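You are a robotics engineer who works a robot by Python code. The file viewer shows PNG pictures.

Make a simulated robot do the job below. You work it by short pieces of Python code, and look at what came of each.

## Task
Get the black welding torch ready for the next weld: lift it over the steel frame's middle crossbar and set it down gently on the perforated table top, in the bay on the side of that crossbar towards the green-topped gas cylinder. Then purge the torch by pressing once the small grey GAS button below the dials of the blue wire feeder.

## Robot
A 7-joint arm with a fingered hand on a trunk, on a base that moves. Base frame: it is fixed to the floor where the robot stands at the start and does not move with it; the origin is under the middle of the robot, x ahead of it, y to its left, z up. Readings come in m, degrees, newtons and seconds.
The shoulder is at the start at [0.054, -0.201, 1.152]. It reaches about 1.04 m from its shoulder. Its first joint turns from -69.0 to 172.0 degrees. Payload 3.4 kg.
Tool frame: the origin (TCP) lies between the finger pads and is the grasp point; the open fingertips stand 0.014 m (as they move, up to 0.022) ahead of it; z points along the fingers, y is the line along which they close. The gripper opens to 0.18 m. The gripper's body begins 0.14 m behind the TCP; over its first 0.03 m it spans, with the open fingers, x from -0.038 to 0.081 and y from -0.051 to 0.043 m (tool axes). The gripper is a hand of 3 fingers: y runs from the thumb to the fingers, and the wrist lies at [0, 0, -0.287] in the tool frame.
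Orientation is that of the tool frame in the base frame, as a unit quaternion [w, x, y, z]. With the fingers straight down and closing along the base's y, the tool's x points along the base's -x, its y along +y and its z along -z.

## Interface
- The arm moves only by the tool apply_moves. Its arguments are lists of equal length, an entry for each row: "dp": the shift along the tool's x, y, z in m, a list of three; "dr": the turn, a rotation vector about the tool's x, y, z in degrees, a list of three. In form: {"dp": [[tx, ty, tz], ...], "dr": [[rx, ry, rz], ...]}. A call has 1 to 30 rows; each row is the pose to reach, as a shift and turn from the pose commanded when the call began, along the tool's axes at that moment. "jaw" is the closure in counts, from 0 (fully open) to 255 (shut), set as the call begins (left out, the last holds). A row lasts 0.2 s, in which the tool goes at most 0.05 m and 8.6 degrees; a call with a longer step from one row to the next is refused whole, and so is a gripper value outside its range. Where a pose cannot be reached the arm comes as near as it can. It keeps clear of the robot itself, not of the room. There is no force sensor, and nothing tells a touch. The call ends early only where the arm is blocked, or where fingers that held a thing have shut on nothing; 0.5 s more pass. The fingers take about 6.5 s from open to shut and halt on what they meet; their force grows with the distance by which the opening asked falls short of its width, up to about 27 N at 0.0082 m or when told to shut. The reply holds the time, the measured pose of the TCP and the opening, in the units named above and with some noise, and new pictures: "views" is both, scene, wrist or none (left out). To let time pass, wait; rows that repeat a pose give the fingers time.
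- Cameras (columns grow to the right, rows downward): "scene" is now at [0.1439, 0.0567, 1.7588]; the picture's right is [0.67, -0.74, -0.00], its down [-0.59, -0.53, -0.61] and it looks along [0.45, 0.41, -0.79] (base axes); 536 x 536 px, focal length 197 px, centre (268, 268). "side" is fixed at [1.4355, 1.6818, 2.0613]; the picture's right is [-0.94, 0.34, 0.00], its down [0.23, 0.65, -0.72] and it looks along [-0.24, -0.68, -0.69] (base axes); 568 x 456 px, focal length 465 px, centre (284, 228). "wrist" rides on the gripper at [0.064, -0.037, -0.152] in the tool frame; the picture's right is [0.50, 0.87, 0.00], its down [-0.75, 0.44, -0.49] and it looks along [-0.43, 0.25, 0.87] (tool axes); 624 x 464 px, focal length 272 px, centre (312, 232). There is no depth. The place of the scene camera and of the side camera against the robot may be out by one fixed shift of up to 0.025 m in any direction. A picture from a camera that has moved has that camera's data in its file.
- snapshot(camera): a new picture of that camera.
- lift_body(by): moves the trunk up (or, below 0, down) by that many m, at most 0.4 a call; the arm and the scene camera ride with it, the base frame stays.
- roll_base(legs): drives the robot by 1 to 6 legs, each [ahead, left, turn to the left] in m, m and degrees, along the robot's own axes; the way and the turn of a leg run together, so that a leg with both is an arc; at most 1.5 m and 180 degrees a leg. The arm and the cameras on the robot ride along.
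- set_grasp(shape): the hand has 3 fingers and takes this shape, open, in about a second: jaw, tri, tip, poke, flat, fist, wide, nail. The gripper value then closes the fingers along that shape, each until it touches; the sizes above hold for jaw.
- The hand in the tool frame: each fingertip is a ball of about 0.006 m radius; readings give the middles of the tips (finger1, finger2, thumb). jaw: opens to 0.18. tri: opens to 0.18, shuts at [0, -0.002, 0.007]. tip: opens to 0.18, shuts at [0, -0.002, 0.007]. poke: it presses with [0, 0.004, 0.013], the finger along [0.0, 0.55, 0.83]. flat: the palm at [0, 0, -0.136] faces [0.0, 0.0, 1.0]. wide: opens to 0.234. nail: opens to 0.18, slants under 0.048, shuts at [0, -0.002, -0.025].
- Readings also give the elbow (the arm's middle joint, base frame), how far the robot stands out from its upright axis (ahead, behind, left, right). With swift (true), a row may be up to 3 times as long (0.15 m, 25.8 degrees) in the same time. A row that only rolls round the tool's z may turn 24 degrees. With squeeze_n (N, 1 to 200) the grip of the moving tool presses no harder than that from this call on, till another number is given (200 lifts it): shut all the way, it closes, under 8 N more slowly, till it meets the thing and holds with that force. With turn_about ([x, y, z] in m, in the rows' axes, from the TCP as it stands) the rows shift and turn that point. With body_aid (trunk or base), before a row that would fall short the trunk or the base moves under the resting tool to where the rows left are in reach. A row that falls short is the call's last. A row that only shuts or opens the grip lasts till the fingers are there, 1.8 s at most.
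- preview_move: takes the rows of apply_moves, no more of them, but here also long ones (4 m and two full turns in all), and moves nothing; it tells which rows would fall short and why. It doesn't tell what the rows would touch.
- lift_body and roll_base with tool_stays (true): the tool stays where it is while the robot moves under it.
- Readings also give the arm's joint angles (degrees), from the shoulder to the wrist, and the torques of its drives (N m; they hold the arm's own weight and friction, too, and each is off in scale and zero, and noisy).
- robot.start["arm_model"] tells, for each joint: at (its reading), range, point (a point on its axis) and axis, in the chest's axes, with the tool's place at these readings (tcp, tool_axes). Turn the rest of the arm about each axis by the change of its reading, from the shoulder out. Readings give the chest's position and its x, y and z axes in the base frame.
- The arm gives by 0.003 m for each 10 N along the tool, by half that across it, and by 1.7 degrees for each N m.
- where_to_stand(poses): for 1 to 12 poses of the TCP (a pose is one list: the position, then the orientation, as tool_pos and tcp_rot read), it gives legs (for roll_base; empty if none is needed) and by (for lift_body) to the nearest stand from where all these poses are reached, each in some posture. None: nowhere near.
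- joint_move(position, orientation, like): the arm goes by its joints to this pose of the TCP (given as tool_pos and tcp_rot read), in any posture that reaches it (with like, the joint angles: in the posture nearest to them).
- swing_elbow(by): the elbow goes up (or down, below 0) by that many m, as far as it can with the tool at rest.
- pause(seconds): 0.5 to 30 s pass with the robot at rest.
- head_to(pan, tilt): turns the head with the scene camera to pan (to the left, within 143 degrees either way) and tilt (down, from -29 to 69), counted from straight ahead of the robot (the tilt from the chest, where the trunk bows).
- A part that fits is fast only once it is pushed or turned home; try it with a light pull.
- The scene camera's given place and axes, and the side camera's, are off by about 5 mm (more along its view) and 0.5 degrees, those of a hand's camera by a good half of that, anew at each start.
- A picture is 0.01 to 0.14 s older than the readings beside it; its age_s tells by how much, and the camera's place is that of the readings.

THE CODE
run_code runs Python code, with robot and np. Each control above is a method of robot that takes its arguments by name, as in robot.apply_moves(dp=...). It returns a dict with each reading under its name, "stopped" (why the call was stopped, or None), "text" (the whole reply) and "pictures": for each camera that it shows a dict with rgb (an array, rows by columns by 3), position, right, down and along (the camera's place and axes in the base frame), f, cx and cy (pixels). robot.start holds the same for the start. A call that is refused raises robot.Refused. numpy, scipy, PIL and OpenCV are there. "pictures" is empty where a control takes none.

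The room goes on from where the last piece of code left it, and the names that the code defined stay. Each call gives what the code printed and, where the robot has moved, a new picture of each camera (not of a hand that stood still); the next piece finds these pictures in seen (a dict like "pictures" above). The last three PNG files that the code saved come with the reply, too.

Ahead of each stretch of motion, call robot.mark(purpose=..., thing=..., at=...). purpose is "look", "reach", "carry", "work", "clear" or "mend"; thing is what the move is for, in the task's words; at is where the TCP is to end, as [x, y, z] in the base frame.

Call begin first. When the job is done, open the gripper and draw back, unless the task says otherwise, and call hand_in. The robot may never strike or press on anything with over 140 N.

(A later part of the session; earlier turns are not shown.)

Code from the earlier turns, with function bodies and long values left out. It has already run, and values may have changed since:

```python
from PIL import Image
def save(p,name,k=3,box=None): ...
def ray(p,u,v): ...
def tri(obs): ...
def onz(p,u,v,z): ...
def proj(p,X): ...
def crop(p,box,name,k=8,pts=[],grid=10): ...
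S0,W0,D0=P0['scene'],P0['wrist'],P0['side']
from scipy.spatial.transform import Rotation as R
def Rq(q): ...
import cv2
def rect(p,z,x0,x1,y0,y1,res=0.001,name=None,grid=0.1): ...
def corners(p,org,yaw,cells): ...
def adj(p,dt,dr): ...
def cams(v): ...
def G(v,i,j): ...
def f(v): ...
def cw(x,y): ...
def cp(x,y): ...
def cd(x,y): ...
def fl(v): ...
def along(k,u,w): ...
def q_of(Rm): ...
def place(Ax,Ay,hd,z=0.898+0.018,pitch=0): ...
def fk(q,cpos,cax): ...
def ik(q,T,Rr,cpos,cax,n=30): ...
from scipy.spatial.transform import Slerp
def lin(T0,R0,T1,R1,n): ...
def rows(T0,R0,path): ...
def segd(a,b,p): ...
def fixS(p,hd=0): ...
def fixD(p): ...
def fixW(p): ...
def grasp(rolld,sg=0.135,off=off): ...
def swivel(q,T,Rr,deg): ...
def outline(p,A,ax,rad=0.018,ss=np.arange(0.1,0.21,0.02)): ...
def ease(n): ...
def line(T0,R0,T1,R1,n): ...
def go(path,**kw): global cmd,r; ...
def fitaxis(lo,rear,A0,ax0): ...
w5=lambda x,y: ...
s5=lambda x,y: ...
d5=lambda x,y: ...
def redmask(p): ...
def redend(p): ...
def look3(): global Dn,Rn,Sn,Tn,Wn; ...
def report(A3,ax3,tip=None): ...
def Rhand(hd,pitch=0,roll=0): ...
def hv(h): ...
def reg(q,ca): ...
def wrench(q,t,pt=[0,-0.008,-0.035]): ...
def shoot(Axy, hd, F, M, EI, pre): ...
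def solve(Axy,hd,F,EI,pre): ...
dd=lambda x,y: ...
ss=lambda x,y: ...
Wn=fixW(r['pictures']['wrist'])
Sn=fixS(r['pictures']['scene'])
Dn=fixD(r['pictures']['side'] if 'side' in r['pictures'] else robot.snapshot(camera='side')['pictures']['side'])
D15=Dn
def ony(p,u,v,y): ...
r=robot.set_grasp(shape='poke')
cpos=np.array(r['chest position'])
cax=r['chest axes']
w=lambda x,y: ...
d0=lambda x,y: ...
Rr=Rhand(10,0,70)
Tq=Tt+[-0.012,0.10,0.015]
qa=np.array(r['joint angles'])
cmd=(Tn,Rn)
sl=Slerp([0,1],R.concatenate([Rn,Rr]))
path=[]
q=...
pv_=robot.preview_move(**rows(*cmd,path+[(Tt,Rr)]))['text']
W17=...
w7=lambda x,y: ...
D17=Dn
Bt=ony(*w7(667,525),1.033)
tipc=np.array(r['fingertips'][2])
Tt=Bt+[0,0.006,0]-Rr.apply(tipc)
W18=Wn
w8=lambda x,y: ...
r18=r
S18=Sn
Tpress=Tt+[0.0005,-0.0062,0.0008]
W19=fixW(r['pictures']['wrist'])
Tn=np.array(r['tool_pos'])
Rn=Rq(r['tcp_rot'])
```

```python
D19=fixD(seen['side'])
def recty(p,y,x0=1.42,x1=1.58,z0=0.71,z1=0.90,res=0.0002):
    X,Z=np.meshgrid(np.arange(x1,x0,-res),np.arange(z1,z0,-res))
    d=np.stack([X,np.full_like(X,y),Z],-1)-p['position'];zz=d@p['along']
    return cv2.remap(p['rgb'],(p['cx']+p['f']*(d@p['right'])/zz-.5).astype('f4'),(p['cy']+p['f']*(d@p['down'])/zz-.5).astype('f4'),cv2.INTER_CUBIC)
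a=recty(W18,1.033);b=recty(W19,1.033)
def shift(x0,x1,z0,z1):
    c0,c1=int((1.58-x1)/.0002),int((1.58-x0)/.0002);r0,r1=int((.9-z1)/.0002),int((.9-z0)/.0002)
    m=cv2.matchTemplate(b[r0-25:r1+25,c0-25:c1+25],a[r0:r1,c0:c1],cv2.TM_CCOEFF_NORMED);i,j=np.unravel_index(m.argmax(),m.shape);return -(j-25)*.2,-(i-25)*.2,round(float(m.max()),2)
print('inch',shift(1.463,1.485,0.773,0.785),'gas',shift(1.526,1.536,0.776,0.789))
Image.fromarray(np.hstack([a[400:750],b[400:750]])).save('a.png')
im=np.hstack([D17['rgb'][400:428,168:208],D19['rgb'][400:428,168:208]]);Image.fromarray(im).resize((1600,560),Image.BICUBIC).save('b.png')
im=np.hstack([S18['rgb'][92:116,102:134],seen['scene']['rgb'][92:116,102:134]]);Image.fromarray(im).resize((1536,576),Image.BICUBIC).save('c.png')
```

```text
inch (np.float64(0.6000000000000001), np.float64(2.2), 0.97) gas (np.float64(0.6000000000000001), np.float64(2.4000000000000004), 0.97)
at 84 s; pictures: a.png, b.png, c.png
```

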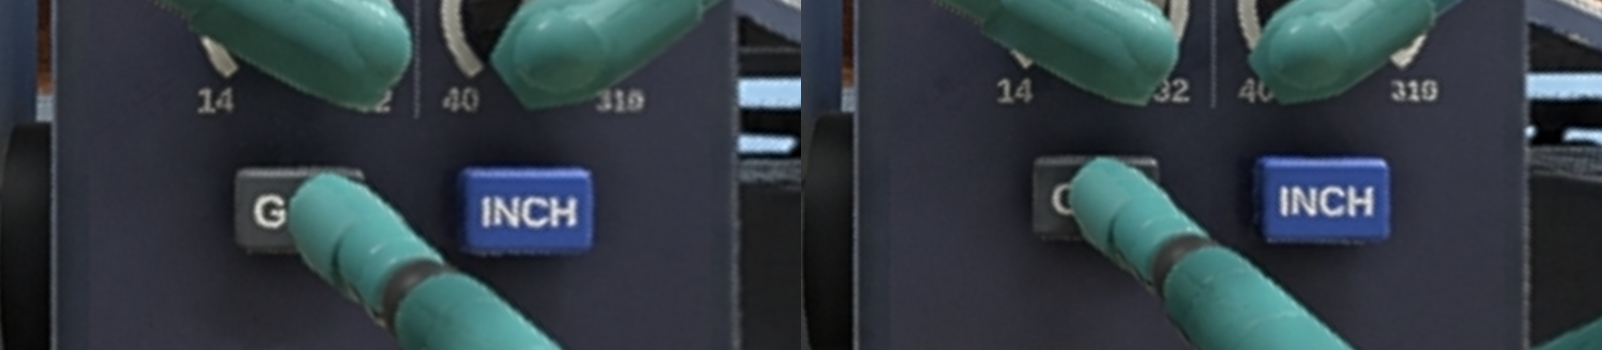

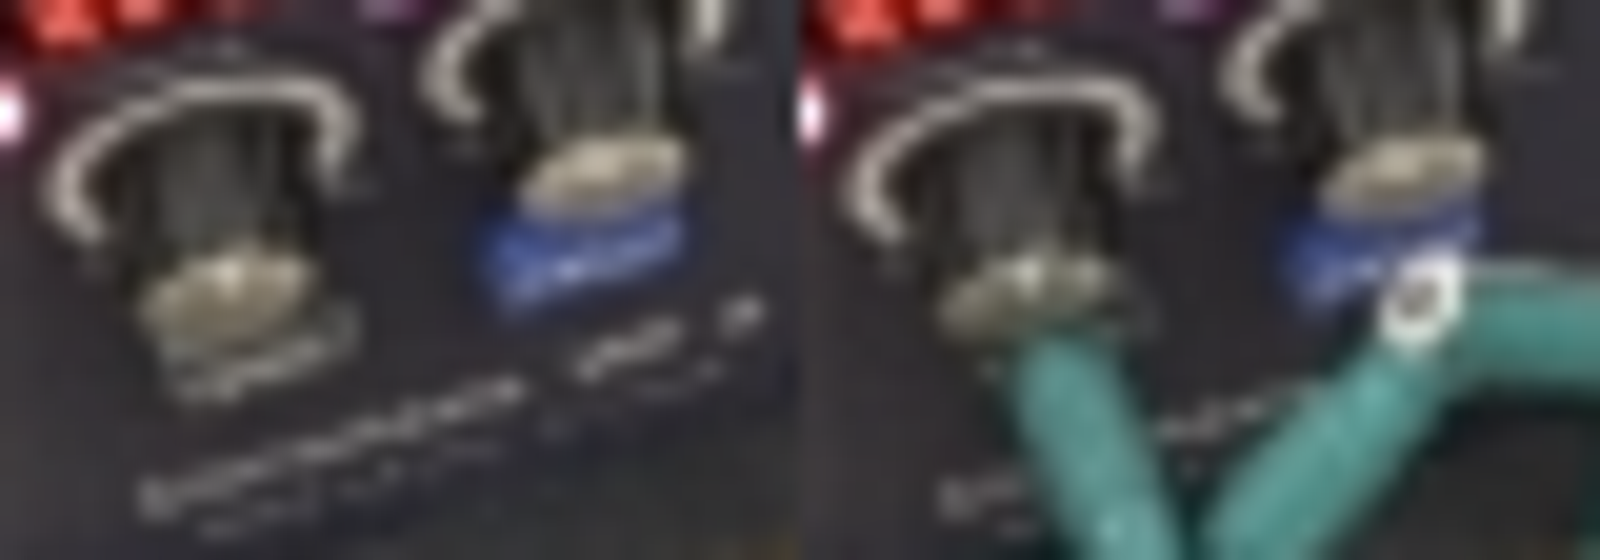

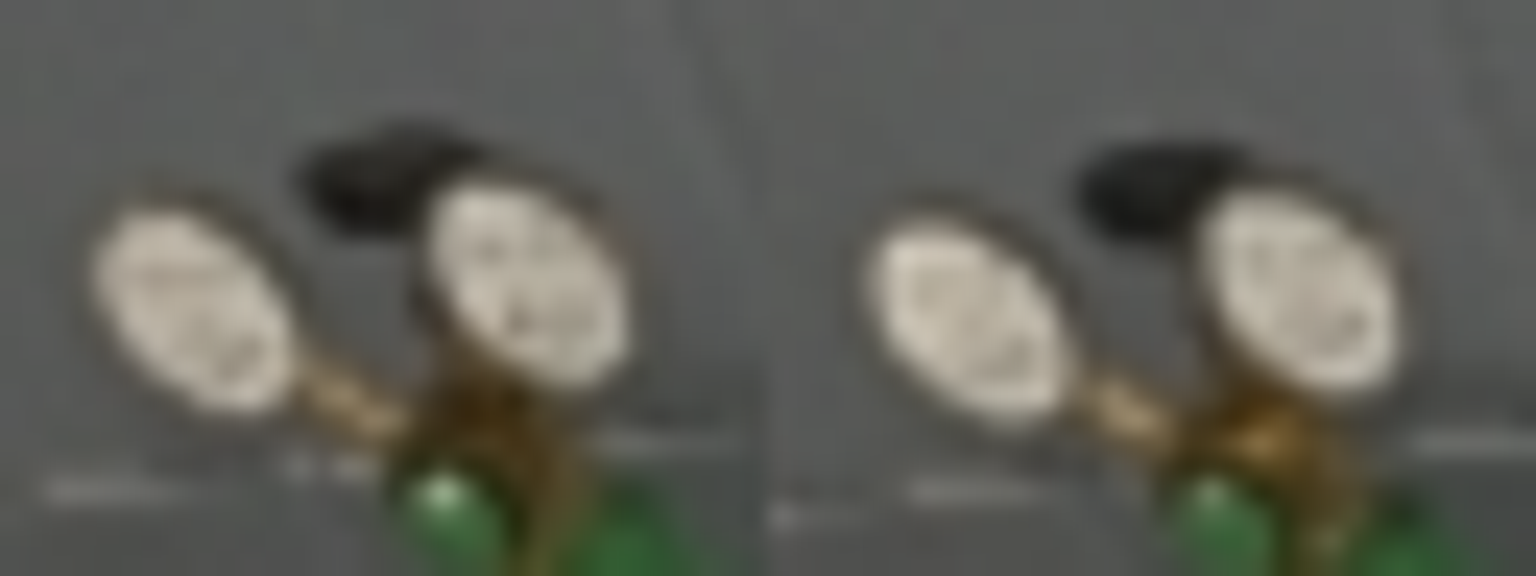

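```python
r19=r
robot.mark(purpose="work",thing="GAS button of the blue wire feeder",at=(Tpress+[0,-0.003,0]).round(3).tolist())
go(line(*cmd,Tpress+[0,-0.003,0],Rr,2))
print(np.array(r['tool_pos'])-r19['tool_pos'],wrench(r['joint angles'],r['joint torques'],tipc)-wrench(r18['joint angles'],r18['joint torques'],tipc))
look3();W20=Wn;D20=Dn
Image.fromarray(np.hstack([recty(p,1.033)[400:750] for p in (W19,W20)])).save('a.png')
im=np.hstack([D17['rgb'][400:428,168:208],D20['rgb'][400:428,168:208]]);Image.fromarray(im).resize((1600,560),Image.BICUBIC).save('b.png')
```

```text
t: 85.1
tool_pos: [1.5187, 1.0445, 0.7827]
tcp_rot: [0.571, 0.816, 0.073, 0.051]
width: 0.0
shape: poke
fingertips: [[0.0143, 0.0078, -0.0458], [-0.0142, 0.0078, -0.0455], [-0.0002, 0.0009, 0.0065]]
joint angles: [57.7, 47.6, -118.1, 81.6, -54.4, -45.2, 145.5]
joint torques: [24.01, 2.42, 11.55, -3.09, 0.64, -1.62, -0.19]
elbow: [1.2772, 1.4641, 1.1391]
joints allow a turn about the tool's z of: [30.0, -330.0]
trunk travel left (down, up): [-0.41, 0.132]
robot x, y, heading: [1.7461, 1.7055, -91.3]
stands out: [0.681, 0.276, 0.269, 0.554]
chest position: [1.7429, 1.6993, 1.304]
chest axes: [[-0.0214, -0.9997, -0.0122], [0.9998, -0.0215, 0.0051], [-0.0054, -0.0121, 0.9999]]
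head pan, tilt: [-15.0, 54.9]
stopped None err [-0.0007  0.0088 -0.0007] [0.0336 0.0138 0.2189]
[ 0.0001  0.0019 -0.0005] [-1.91 17.65  2.34 -0.04  0.05 -0.1 ]
at 85 s; pictures: scene, wrist, side, a.png, b.png
```

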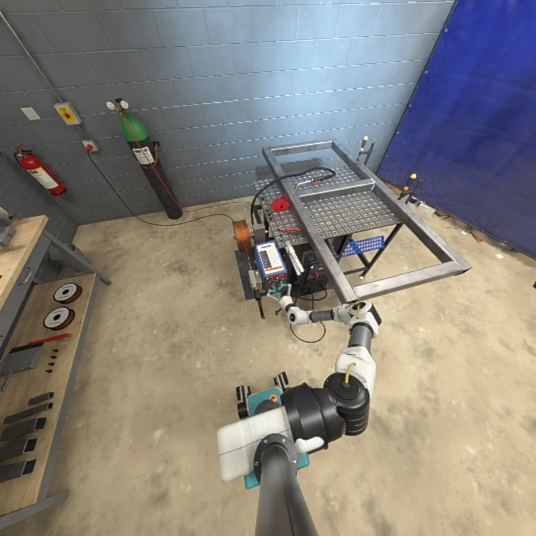

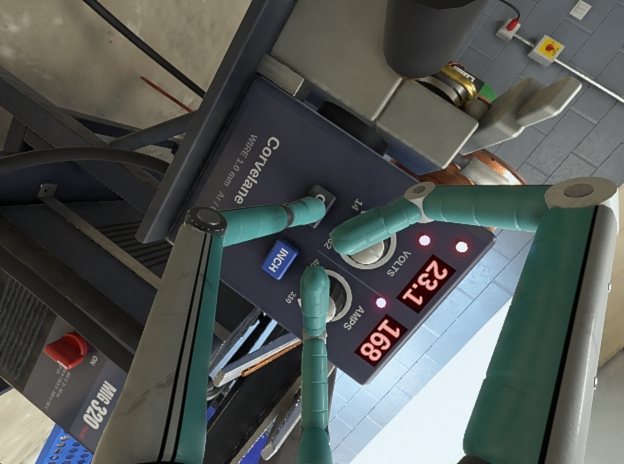

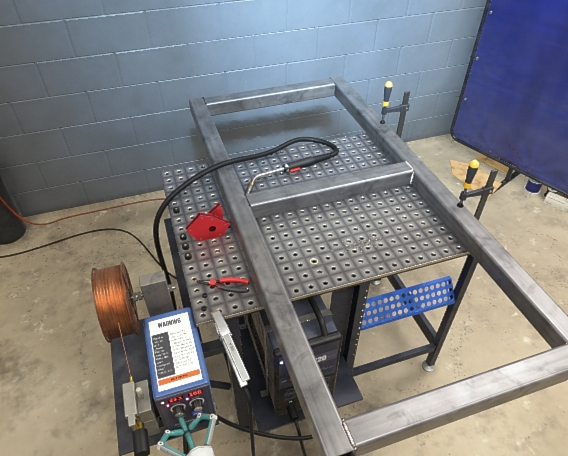

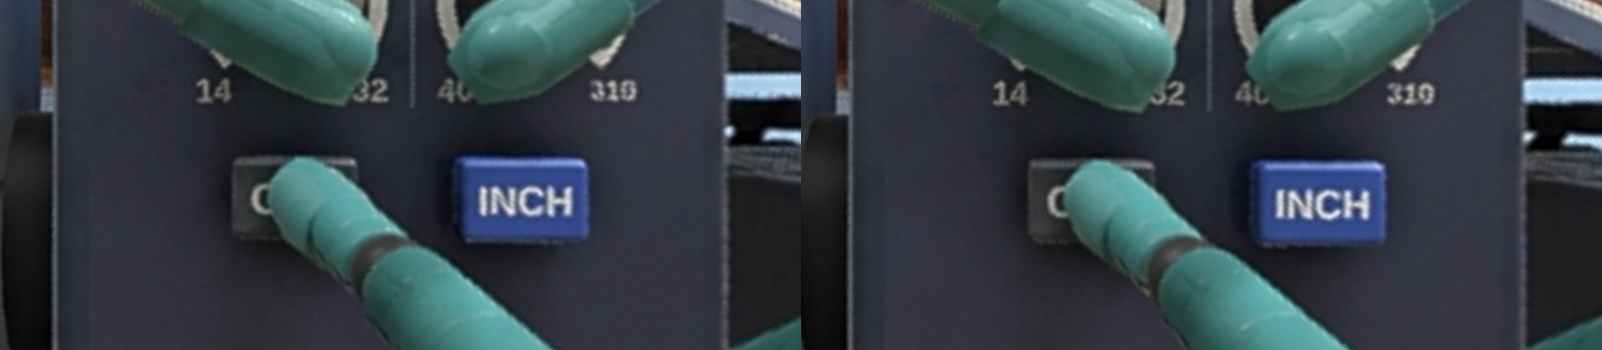

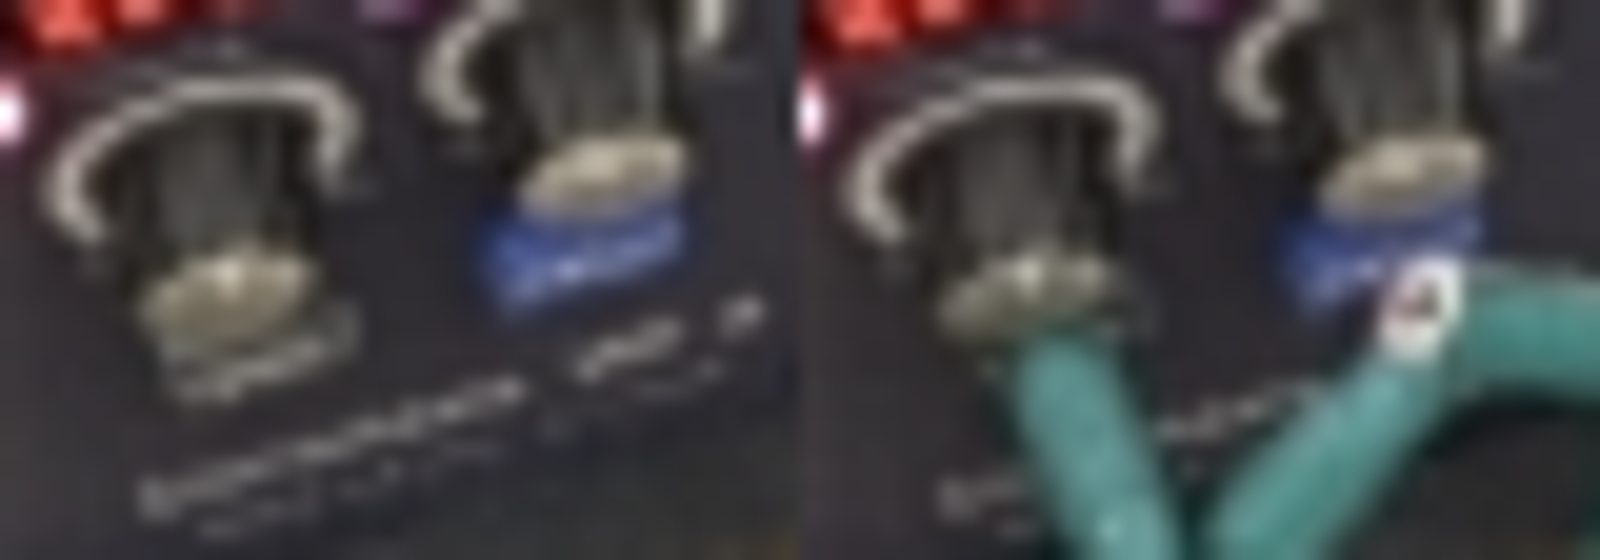

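```python
Ta=cmd[0];Te=np.array([1.495,1.18,0.89]);c1=Ta+[0,0.11,0]
path=[((1-t)**2*Ta+2*t*(1-t)*c1+t*t*Te,Rr) for t in ease(9)]
pv_=robot.preview_move(**rows(*cmd,path))['text'];print(pv_)
robot.mark(purpose="clear",thing="GAS button of the blue wire feeder",at=Te.tolist())
go(path)
if r['stopped'] is None and np.linalg.norm(np.array(r['tool_pos'])-Te)<0.02:
    r=robot.set_grasp(shape='jaw');print(r['text'])
look3()
im=np.hstack([D0['rgb'],Dn['rgb']]);Image.fromarray(im).resize((568*4,456*2),Image.LANCZOS).save('a.png')
im=np.vstack([D15['rgb'][125:210,225:370],Dn['rgb'][125:210,225:370]]);Image.fromarray(im).resize((145*8,170*8),Image.BICUBIC).save('b.png')
```

```text
every row is in reach
fingertips at the last pose, as now bent (base frame): [[1.502, 1.221, 0.913], [1.474, 1.216, 0.913], [1.496, 1.172, 0.888]]
t: 87.5
tool_pos: [1.4952, 1.179, 0.8905]
tcp_rot: [0.572, 0.816, 0.072, 0.051]
width: 0.0
shape: poke
fingertips: [[0.0143, 0.0078, -0.0458], [-0.0142, 0.0078, -0.0455], [-0.0002, -0.0002, 0.0087]]
joint angles: [60.2, 69.8, -121.6, 115.9, -54.6, -53.8, 130.3]
joint torques: [10.04, 6.42, 5.27, 3.23, -0.59, -0.59, -0.13]
elbow: [1.1943, 1.5644, 1.2093]
joints allow a turn about the tool's z of: [40.0, -310.0]
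trunk travel left (down, up): [-0.41, 0.132]
robot x, y, heading: [1.7462, 1.7056, -91.3]
stands out: [0.545, 0.276, 0.269, 0.639]
chest position: [1.7421, 1.6976, 1.3033]
chest axes: [[-0.0212, -0.9997, -0.014], [0.9998, -0.0213, 0.0053], [-0.0056, -0.0139, 0.9999]]
head pan, tilt: [-15.0, 54.9]
stopped None err [ 0.0002 -0.001   0.0005] [-0.0542 -0.0598  0.1195]
t: 88.4
tool_pos: [1.4952, 1.179, 0.8906]
tcp_rot: [0.572, 0.815, 0.072, 0.051]
width: 0.1766
shape: jaw
fingertips: [[0.0786, 0.046, 0.0076], [-0.079, 0.0444, 0.0081], [0.0004, -0.096, 0.0078]]
joint angles: [60.1, 69.8, -121.6, 115.9, -54.7, -53.8, 130.4]
joint torques: [9.85, 6.02, 4.97, 2.9, -0.52, -0.49, -0.14]
elbow: [1.1943, 1.5644, 1.2093]
trunk travel left (down, up): [-0.41, 0.132]
robot x, y, heading: [1.7462, 1.7055, -91.3]
stands out: [0.577, 0.276, 0.269, 0.639]
chest position: [1.7421, 1.6977, 1.3033]
chest axes: [[-0.0213, -0.9997, -0.0139], [0.9998, -0.0214, 0.0053], [-0.0056, -0.0138, 0.9999]]
head pan, tilt: [-15.0, 54.9]
at 88 s; pictures: scene, wrist, side, b.png
```

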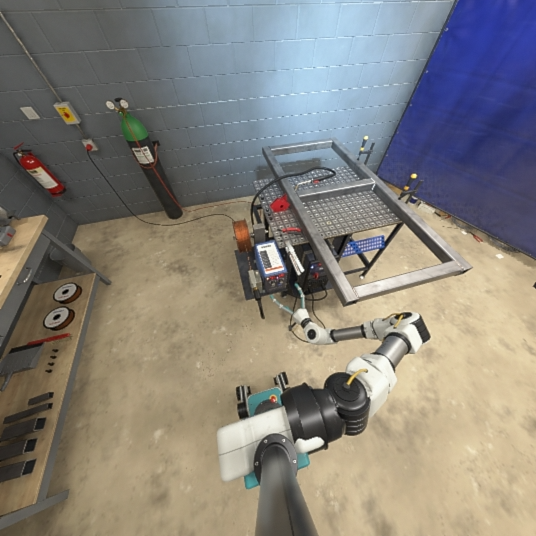

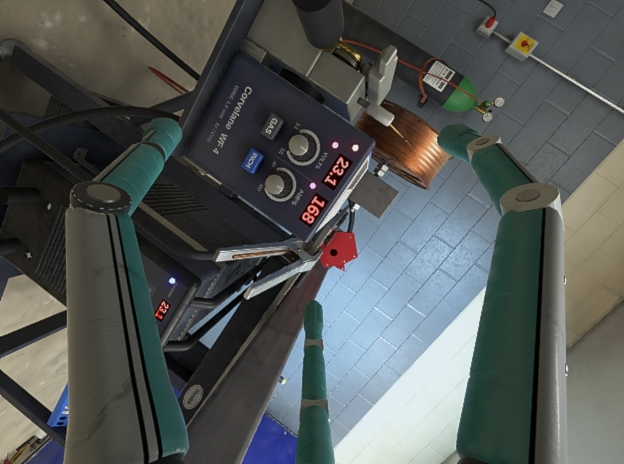

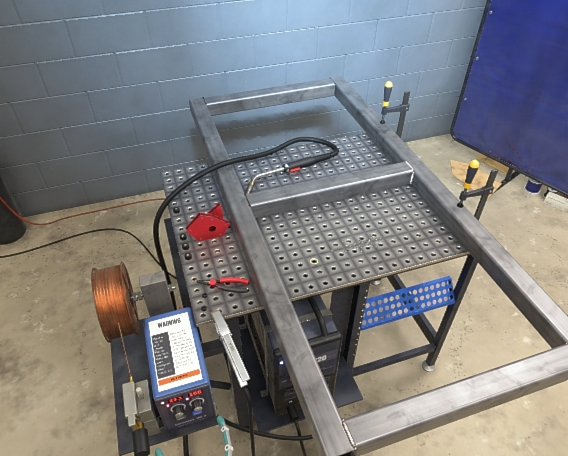

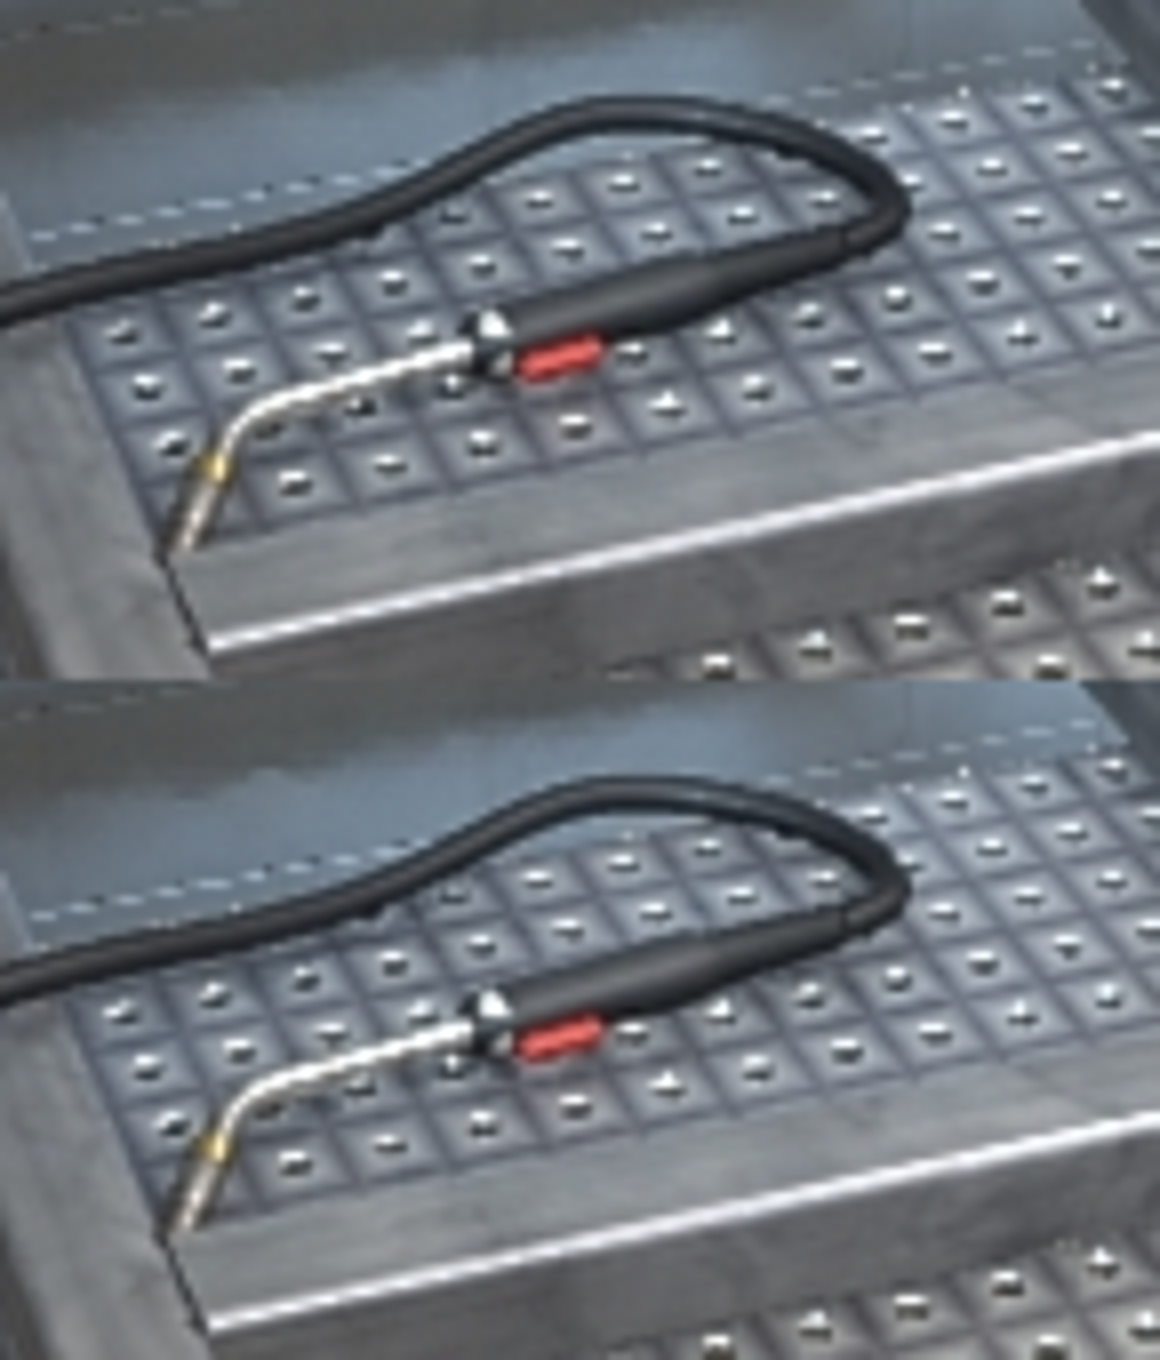

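Request:
hand_in()

```text
Handed in.
```

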